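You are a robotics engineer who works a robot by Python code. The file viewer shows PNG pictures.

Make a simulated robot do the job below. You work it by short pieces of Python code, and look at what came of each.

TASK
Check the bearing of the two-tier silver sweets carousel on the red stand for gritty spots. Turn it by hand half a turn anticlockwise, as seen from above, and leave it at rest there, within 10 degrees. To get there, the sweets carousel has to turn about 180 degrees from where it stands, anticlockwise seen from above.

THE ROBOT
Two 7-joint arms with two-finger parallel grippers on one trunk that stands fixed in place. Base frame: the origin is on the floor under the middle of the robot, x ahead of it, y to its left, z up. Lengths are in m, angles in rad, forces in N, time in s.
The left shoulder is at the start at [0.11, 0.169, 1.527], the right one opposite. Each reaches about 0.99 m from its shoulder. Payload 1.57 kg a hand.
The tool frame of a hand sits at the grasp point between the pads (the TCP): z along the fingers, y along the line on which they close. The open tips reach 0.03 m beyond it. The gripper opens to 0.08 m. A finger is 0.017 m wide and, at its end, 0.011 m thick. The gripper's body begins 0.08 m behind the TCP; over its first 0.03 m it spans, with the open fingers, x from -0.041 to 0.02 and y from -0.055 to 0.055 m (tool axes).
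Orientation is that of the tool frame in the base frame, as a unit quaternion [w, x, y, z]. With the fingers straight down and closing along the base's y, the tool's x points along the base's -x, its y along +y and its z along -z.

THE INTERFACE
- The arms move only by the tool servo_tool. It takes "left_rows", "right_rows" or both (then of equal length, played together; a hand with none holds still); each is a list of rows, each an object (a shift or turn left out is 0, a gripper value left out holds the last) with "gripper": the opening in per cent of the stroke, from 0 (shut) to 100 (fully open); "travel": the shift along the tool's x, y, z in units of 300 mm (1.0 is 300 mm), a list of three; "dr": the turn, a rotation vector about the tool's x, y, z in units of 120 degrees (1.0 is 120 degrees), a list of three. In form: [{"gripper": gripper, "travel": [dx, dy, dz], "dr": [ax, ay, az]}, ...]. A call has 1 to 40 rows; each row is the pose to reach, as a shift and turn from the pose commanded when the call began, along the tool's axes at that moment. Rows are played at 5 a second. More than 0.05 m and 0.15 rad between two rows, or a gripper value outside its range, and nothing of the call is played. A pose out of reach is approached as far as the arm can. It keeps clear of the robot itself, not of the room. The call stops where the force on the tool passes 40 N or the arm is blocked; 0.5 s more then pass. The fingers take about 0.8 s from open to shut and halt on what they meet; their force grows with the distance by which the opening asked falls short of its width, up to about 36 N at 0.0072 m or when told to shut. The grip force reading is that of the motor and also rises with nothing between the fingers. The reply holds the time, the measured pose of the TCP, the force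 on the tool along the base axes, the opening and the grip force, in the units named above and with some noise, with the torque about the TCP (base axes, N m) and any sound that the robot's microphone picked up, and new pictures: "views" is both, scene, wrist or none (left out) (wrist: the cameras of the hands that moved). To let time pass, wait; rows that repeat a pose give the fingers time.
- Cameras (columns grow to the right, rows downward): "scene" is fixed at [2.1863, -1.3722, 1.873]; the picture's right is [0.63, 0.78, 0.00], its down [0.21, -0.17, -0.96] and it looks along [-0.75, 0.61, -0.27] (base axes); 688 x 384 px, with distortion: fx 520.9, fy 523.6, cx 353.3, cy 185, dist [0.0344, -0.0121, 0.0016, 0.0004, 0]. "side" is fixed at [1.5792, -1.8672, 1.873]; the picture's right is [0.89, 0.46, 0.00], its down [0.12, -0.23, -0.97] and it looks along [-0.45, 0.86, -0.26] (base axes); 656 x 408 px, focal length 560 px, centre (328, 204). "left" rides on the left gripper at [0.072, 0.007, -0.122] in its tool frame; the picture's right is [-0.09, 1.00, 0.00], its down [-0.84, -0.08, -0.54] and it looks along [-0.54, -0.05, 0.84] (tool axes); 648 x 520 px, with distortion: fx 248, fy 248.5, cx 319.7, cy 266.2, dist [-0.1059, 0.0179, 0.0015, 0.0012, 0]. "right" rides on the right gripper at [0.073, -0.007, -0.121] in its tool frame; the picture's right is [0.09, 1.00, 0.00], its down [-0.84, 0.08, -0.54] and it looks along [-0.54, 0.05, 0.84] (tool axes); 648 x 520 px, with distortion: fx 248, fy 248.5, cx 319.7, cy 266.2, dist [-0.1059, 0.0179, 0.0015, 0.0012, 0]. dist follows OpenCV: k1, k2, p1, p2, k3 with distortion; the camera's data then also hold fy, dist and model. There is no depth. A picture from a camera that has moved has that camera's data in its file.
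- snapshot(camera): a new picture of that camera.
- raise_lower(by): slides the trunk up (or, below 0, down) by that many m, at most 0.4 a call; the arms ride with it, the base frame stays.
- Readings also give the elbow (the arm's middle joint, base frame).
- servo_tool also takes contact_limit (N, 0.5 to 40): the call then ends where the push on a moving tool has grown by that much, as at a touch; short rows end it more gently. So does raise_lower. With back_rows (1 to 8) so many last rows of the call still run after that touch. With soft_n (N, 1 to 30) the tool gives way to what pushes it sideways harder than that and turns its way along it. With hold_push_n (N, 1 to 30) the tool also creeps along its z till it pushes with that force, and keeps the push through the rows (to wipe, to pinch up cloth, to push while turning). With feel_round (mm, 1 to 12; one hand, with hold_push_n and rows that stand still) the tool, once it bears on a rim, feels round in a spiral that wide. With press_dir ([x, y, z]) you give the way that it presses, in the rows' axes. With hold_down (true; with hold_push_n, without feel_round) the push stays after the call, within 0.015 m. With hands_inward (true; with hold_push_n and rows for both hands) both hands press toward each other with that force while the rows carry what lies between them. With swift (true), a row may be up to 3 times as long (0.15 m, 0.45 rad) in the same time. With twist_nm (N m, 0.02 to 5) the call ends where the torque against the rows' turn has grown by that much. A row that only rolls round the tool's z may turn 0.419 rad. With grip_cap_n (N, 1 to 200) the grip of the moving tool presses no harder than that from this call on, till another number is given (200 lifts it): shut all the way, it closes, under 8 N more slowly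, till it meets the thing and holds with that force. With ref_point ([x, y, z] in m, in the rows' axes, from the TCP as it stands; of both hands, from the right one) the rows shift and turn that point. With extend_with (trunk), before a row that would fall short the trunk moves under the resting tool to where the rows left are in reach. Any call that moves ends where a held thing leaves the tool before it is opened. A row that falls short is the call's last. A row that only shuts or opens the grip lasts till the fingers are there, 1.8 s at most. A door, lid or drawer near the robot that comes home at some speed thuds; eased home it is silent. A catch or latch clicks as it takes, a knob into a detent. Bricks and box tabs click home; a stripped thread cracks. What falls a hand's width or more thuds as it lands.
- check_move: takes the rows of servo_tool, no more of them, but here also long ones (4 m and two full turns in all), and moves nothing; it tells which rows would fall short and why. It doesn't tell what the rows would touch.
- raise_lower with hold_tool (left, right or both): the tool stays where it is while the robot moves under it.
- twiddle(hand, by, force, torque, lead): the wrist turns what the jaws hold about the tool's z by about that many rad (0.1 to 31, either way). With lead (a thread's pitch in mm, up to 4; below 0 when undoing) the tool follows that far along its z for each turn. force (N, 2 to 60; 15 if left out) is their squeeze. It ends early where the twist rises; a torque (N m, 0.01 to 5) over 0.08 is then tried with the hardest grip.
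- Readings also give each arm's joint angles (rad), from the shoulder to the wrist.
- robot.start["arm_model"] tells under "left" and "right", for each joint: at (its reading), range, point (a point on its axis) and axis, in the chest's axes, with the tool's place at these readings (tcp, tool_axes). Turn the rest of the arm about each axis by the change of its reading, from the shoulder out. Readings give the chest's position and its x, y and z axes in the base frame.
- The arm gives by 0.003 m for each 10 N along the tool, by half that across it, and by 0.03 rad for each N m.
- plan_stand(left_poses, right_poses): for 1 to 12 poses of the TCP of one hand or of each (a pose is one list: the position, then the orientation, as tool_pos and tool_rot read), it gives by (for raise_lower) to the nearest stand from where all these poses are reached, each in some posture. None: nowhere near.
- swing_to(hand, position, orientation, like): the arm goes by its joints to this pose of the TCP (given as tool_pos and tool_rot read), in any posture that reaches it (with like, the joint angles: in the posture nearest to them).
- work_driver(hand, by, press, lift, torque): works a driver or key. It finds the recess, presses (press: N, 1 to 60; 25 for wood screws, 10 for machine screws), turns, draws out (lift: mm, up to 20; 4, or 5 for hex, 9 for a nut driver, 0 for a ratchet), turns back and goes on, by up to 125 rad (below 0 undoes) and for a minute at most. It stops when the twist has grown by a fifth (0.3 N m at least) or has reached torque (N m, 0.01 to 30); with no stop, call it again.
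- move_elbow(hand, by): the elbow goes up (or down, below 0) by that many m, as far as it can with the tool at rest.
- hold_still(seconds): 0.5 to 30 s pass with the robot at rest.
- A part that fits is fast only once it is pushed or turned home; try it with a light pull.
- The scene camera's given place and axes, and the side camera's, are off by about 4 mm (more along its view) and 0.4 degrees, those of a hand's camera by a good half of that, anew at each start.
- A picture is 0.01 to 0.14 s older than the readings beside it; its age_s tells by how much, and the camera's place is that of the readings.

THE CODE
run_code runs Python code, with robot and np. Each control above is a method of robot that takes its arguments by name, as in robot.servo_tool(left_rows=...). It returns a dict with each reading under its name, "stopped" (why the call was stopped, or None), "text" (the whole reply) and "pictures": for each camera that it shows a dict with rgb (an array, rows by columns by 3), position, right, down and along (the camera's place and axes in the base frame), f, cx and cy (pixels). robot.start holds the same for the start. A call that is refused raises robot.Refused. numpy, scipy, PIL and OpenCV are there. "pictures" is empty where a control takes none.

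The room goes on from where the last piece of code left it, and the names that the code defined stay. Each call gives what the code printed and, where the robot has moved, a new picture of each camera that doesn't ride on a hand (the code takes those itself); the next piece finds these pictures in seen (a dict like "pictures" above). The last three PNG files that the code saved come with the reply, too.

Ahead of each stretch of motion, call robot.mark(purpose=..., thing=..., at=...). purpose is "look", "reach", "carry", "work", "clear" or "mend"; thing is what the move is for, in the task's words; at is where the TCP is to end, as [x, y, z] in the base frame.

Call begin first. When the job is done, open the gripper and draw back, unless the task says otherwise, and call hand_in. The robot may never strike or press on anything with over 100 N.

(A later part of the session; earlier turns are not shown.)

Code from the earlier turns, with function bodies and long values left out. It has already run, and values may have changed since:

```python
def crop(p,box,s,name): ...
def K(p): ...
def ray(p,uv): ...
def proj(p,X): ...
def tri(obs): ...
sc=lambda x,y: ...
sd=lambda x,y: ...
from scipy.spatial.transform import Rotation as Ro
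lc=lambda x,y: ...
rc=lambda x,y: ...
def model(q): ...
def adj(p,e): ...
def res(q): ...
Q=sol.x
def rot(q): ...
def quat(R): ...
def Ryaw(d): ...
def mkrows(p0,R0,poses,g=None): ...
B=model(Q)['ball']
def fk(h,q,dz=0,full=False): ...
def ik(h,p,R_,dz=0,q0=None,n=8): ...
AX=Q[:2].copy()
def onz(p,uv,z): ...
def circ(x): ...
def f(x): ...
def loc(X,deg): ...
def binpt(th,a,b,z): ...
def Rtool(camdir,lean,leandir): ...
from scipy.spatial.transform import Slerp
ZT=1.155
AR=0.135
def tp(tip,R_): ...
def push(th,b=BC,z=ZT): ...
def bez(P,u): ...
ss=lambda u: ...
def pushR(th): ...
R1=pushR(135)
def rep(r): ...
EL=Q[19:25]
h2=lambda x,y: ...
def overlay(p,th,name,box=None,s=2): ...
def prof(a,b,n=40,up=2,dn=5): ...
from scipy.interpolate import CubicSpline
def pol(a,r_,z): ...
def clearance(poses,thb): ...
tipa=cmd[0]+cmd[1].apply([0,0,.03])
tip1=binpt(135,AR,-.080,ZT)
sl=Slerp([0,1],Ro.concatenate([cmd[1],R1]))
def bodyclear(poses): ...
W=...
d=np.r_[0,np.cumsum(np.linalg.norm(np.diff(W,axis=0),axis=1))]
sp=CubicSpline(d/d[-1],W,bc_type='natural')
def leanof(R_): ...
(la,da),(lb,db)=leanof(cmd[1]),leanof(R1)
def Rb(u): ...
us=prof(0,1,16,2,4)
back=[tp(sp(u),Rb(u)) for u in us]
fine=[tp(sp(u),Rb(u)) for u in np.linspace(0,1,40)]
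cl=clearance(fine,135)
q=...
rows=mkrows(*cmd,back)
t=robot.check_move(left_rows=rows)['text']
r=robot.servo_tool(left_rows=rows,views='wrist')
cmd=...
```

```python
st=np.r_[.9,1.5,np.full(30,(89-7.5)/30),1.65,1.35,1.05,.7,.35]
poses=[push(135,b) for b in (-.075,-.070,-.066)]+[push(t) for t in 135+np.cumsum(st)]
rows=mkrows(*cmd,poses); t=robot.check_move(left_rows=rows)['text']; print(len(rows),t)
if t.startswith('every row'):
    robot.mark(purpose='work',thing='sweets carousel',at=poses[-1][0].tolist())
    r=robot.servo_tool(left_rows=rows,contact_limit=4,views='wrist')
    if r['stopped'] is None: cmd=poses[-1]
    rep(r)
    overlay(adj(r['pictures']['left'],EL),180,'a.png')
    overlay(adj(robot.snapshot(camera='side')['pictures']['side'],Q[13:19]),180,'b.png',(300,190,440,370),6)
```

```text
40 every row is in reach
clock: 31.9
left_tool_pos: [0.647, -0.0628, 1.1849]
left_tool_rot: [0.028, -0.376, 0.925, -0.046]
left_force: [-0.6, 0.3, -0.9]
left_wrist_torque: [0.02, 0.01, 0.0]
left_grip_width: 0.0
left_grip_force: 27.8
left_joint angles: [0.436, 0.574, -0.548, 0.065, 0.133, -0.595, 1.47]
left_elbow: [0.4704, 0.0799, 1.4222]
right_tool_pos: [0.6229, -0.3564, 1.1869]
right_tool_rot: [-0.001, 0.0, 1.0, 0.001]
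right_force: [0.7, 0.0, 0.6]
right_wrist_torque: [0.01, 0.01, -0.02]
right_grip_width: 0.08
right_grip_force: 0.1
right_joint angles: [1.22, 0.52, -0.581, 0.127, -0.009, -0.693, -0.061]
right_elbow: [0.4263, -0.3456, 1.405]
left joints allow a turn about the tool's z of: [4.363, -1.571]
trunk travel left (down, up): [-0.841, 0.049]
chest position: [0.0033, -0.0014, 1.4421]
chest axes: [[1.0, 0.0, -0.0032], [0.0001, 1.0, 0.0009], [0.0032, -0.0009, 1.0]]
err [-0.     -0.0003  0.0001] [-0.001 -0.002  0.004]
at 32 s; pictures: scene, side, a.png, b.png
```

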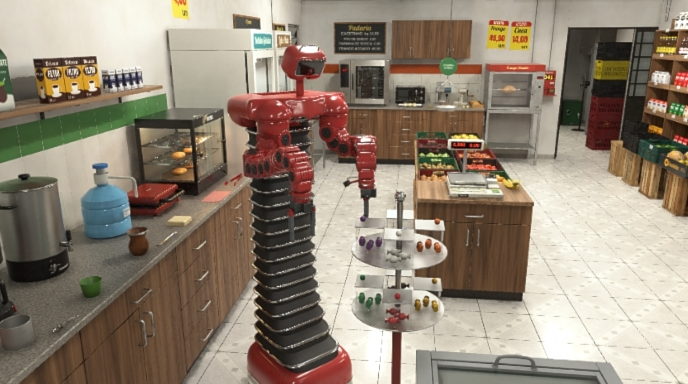

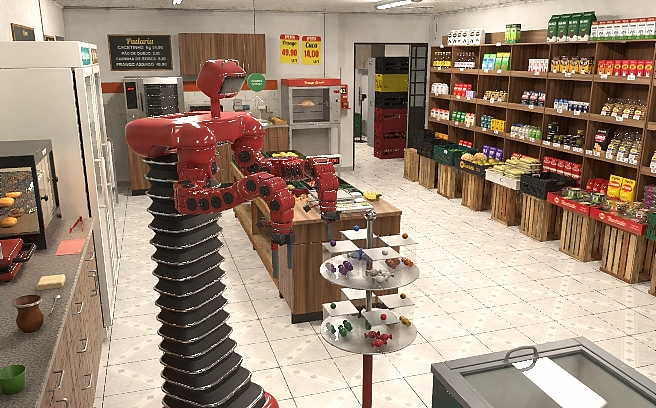

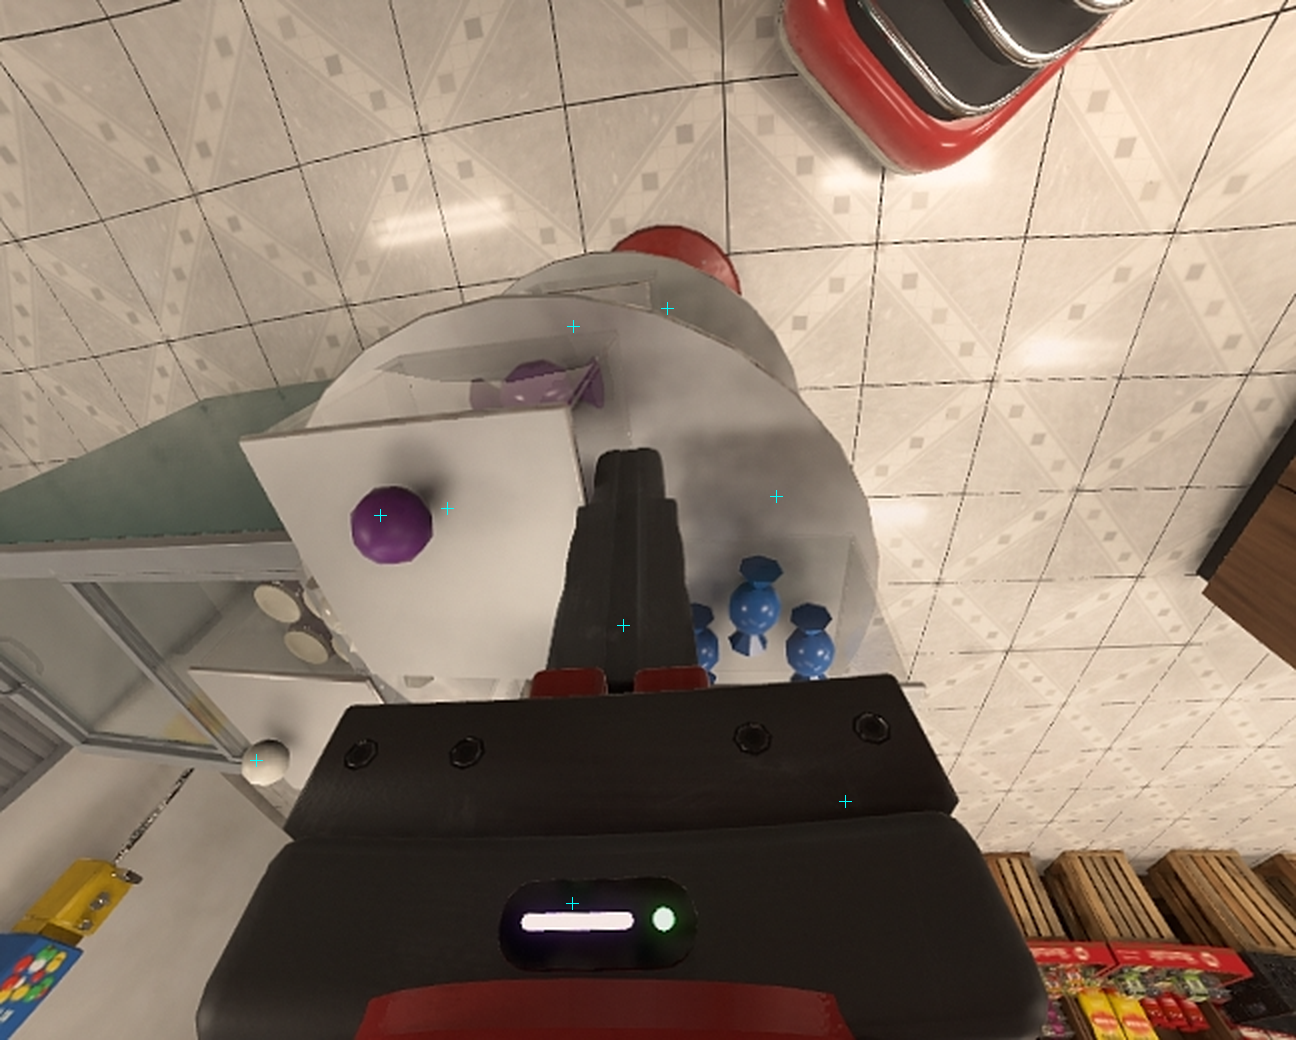

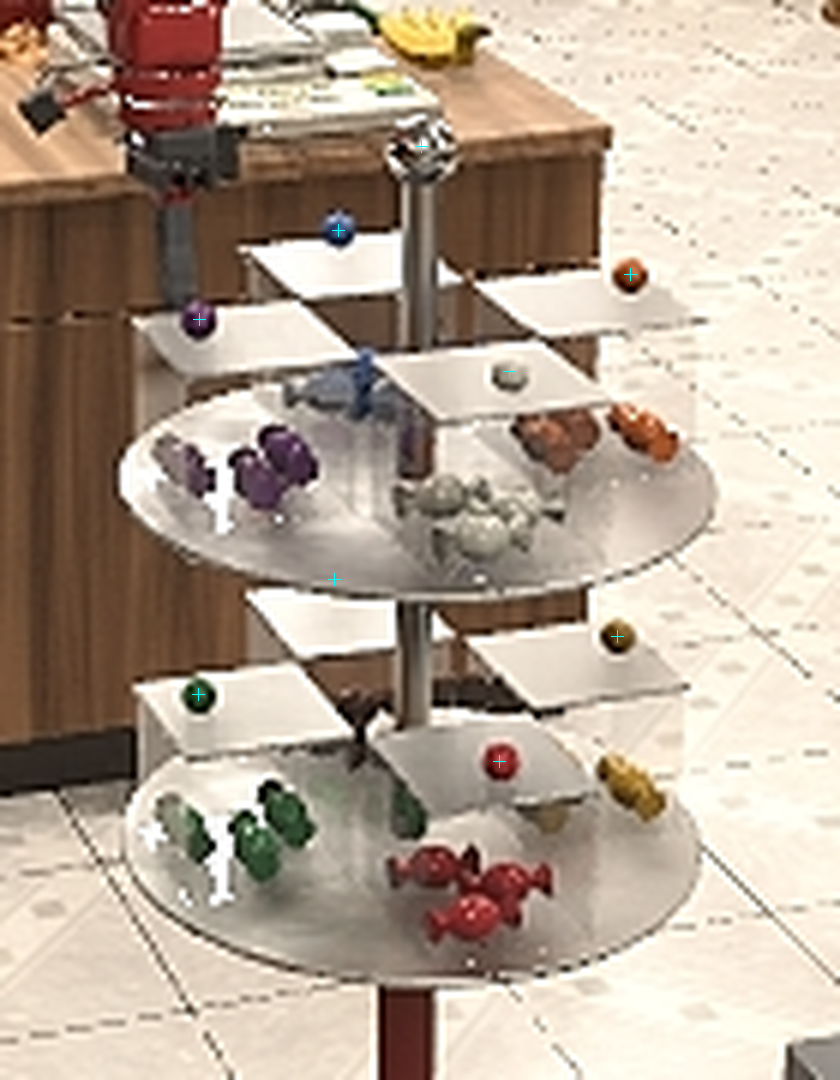

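```python
tipa=cmd[0]+cmd[1].apply([0,0,.03])
def retreat(ctrl,Re,n=12):
    sl=Slerp([0,1],Ro.concatenate([cmd[1],Re]))
    return [tp(bez([tipa]+ctrl,u),sl(min(1,u))) for u in prof(0,1,n,2,3)]
cands={'a':retreat([[.645,-.02,1.19],[.64,-.02,1.23],[.62,-.02,1.25]],Rtool(215,5,130),9),
'b':retreat([[.645,-.02,1.19],[.64,-.02,1.23],[.60,-.06,1.27]],Rtool(215,15,270),9),
'c':retreat([[.645,-.01,1.235],[.655,.05,1.255],[.648,.22,1.255]],Rtool(190,12,90),14),
'd':retreat([[.645,-.01,1.235],[.655,.05,1.25],[.655,.21,1.25]],Rtool(190,6,90),14)}
for k,v in cands.items():
    print(k,clearance(v,135),round(bodyclear(v),3),robot.check_move(left_rows=mkrows(*cmd,v))['text'])
```

```text
a [0.006 0.015 0.026 0.039 0.054 0.067 0.077 0.083 0.085] 0.064 every row is in reach
b [0.006 0.015 0.025 0.039 0.054 0.069 0.081 0.089 0.093] 0.067 left hand would fall short: row 6, 7, 8, 9 (row 6: joint 2, 6 at its end (1 is at the shoulder); short by 0.013 m and 0.035 rad; no clear posture reaches the last pose from here; it does with the tool turned by [-0.209, -0.14, -0.035] rad about the base axes; with extend_with the robot looks for a place from which the rows are in reach)
c [0.005 0.012 0.024 0.041 0.041 0.044 0.048 0.044 0.046 0.056 0.079 0.095
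 0.105 0.112] 0.063 every row is in reach
d [0.005 0.012 0.024 0.04  0.04  0.043 0.047 0.041 0.041 0.049 0.069 0.084
 0.093 0.099] 0.063 every row is in reach
at 32 s; pictures: scene, side
```

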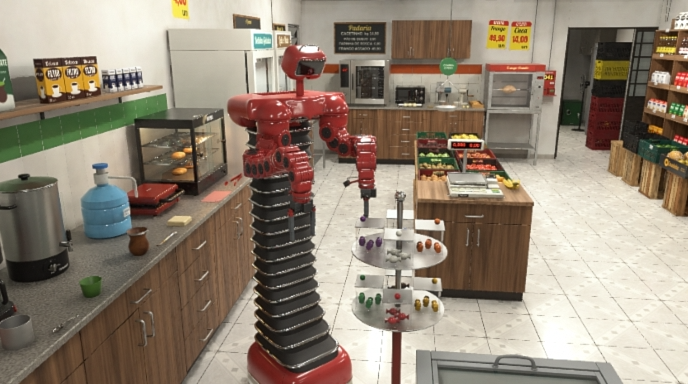

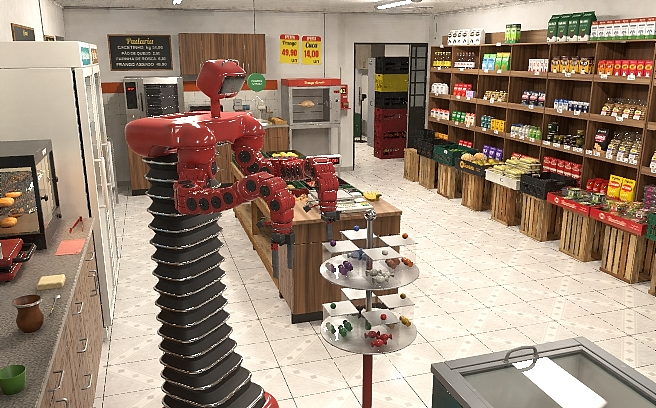

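```python
v=retreat([[.645,-.01,1.235],[.655,.05,1.255],[.645,.255,1.255]],Rtool(190,12,90),14)
if not robot.check_move(left_rows=mkrows(*cmd,v))['text'].startswith('every row'): v=cands['c']
tz=[(p+R_.apply([0,0,.03]))[2] for p,R_ in v]
k0=next(i for i,z in enumerate(tz) if z>1.235)
g=[float(np.clip((i-k0+1)*25,0,100)) for i in range(len(v))]; print(np.round(tz,3),g)
robot.mark(purpose='clear',thing='sweets carousel',at=v[-1][0].tolist())
r=robot.servo_tool(left_rows=mkrows(*cmd,v,g),views='both')
if r['stopped'] is None: cmd=v[-1]
rep(r)
overlay(adj(robot.snapshot(camera='scene')['pictures']['scene'],Q[7:13]),180,'a.png',(330,170,470,350),6)
overlay(adj(robot.snapshot(camera='right')['pictures']['right'],Q[25:31]),180,'c.png',(330,110,648,500),3)
overlay(adj(robot.snapshot(camera='side')['pictures']['side'],Q[13:19]),180,'b.png',(300,190,440,370),6)
```

```text
[1.162 1.175 1.192 1.206 1.218 1.229 1.237 1.243 1.248 1.252 1.254 1.255
 1.255 1.255] [0.0, 0.0, 0.0, 0.0, 0.0, 0.0, 25.0, 50.0, 75.0, 100.0, 100.0, 100.0, 100.0, 100.0]
clock: 35.3
left_tool_pos: [0.6444, 0.2643, 1.2847]
left_tool_rot: [-0.008, -0.089, 0.99, -0.105]
left_force: [0.2, 0.2, -0.1]
left_wrist_torque: [-0.01, 0.01, -0.02]
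left_grip_width: 0.0799
left_grip_force: 0.0
left_joint angles: [1.019, 0.642, -0.449, 0.079, 0.56, -0.691, 0.307]
left_elbow: [0.4481, 0.3331, 1.4926]
right_tool_pos: [0.6214, -0.3554, 1.186]
right_tool_rot: [-0.001, 0.0, 1.0, 0.0]
right_force: [0.1, -0.3, -0.2]
right_wrist_torque: [0.0, 0.0, 0.0]
right_grip_width: 0.08
right_grip_force: 0.1
right_joint angles: [1.216, 0.518, -0.579, 0.129, -0.014, -0.695, -0.063]
right_elbow: [0.4283, -0.3442, 1.4045]
left joints allow a turn about the tool's z of: [3.142, -2.618]
trunk travel left (down, up): [-0.841, 0.049]
chest position: [0.0039, 0.0009, 1.4423]
chest axes: [[1.0, 0.0, -0.0031], [0.0, 1.0, 0.0001], [0.0031, -0.0001, 1.0]]
err [-0.0006  0.0031  0.0004] [-0.002 -0.002  0.005]
at 35 s; pictures: scene, side, a.png, c.png, b.png
```

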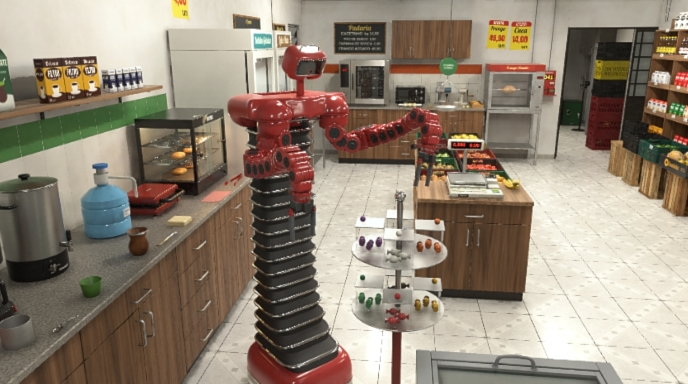

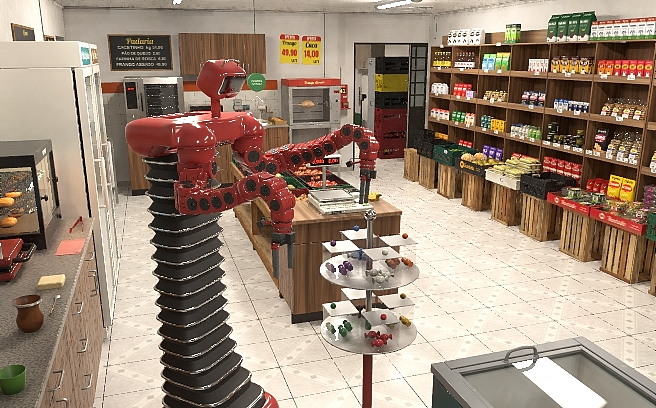

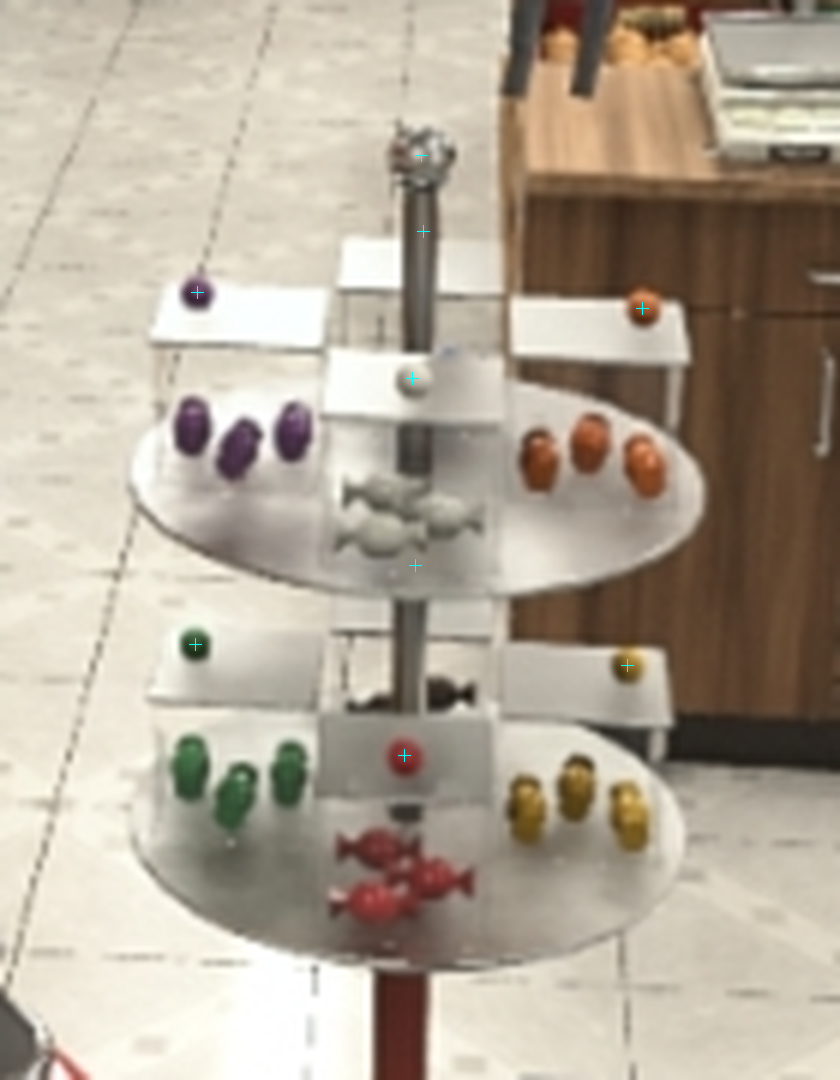

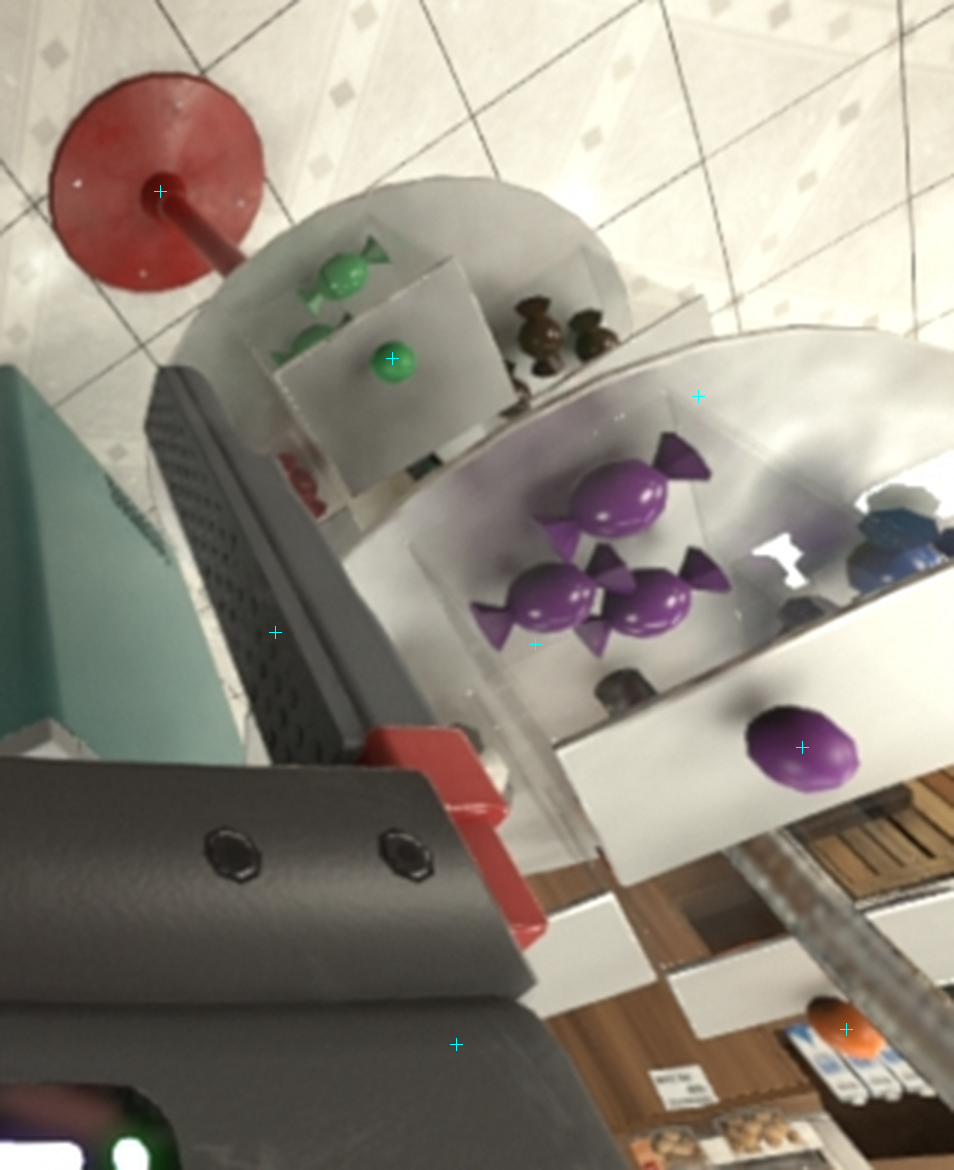

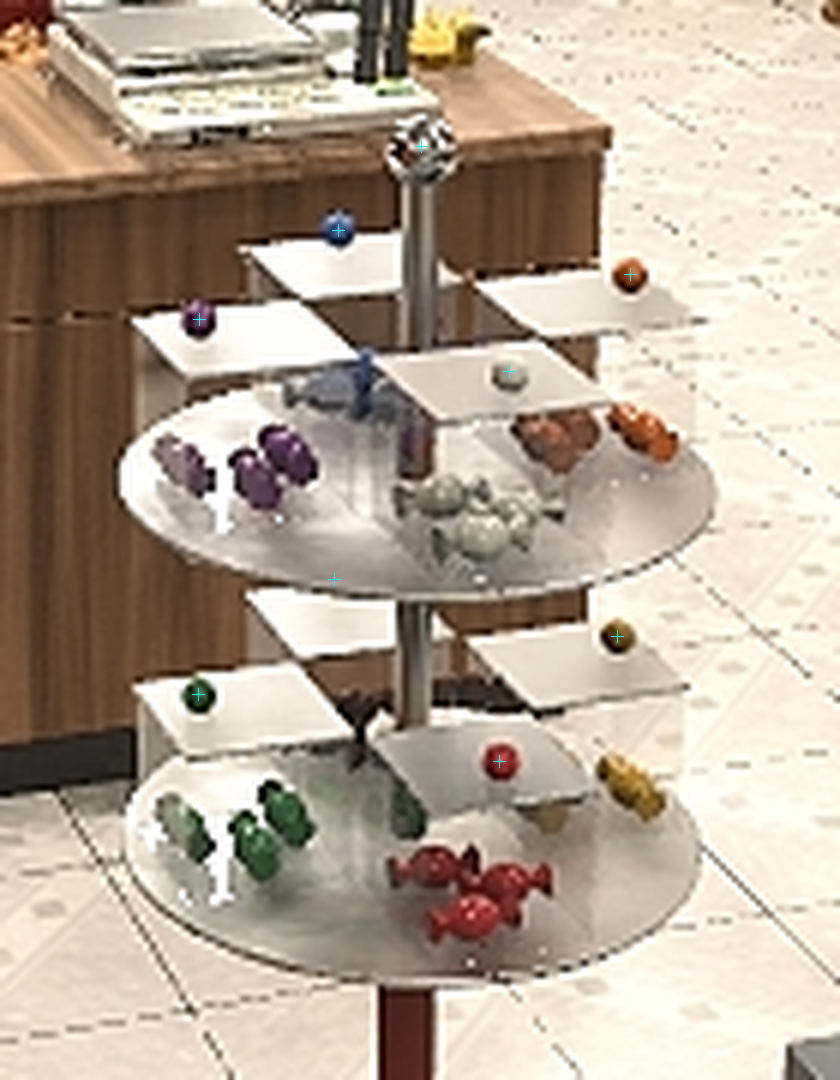

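Request:
hand_in()

```text
Handed in.
```

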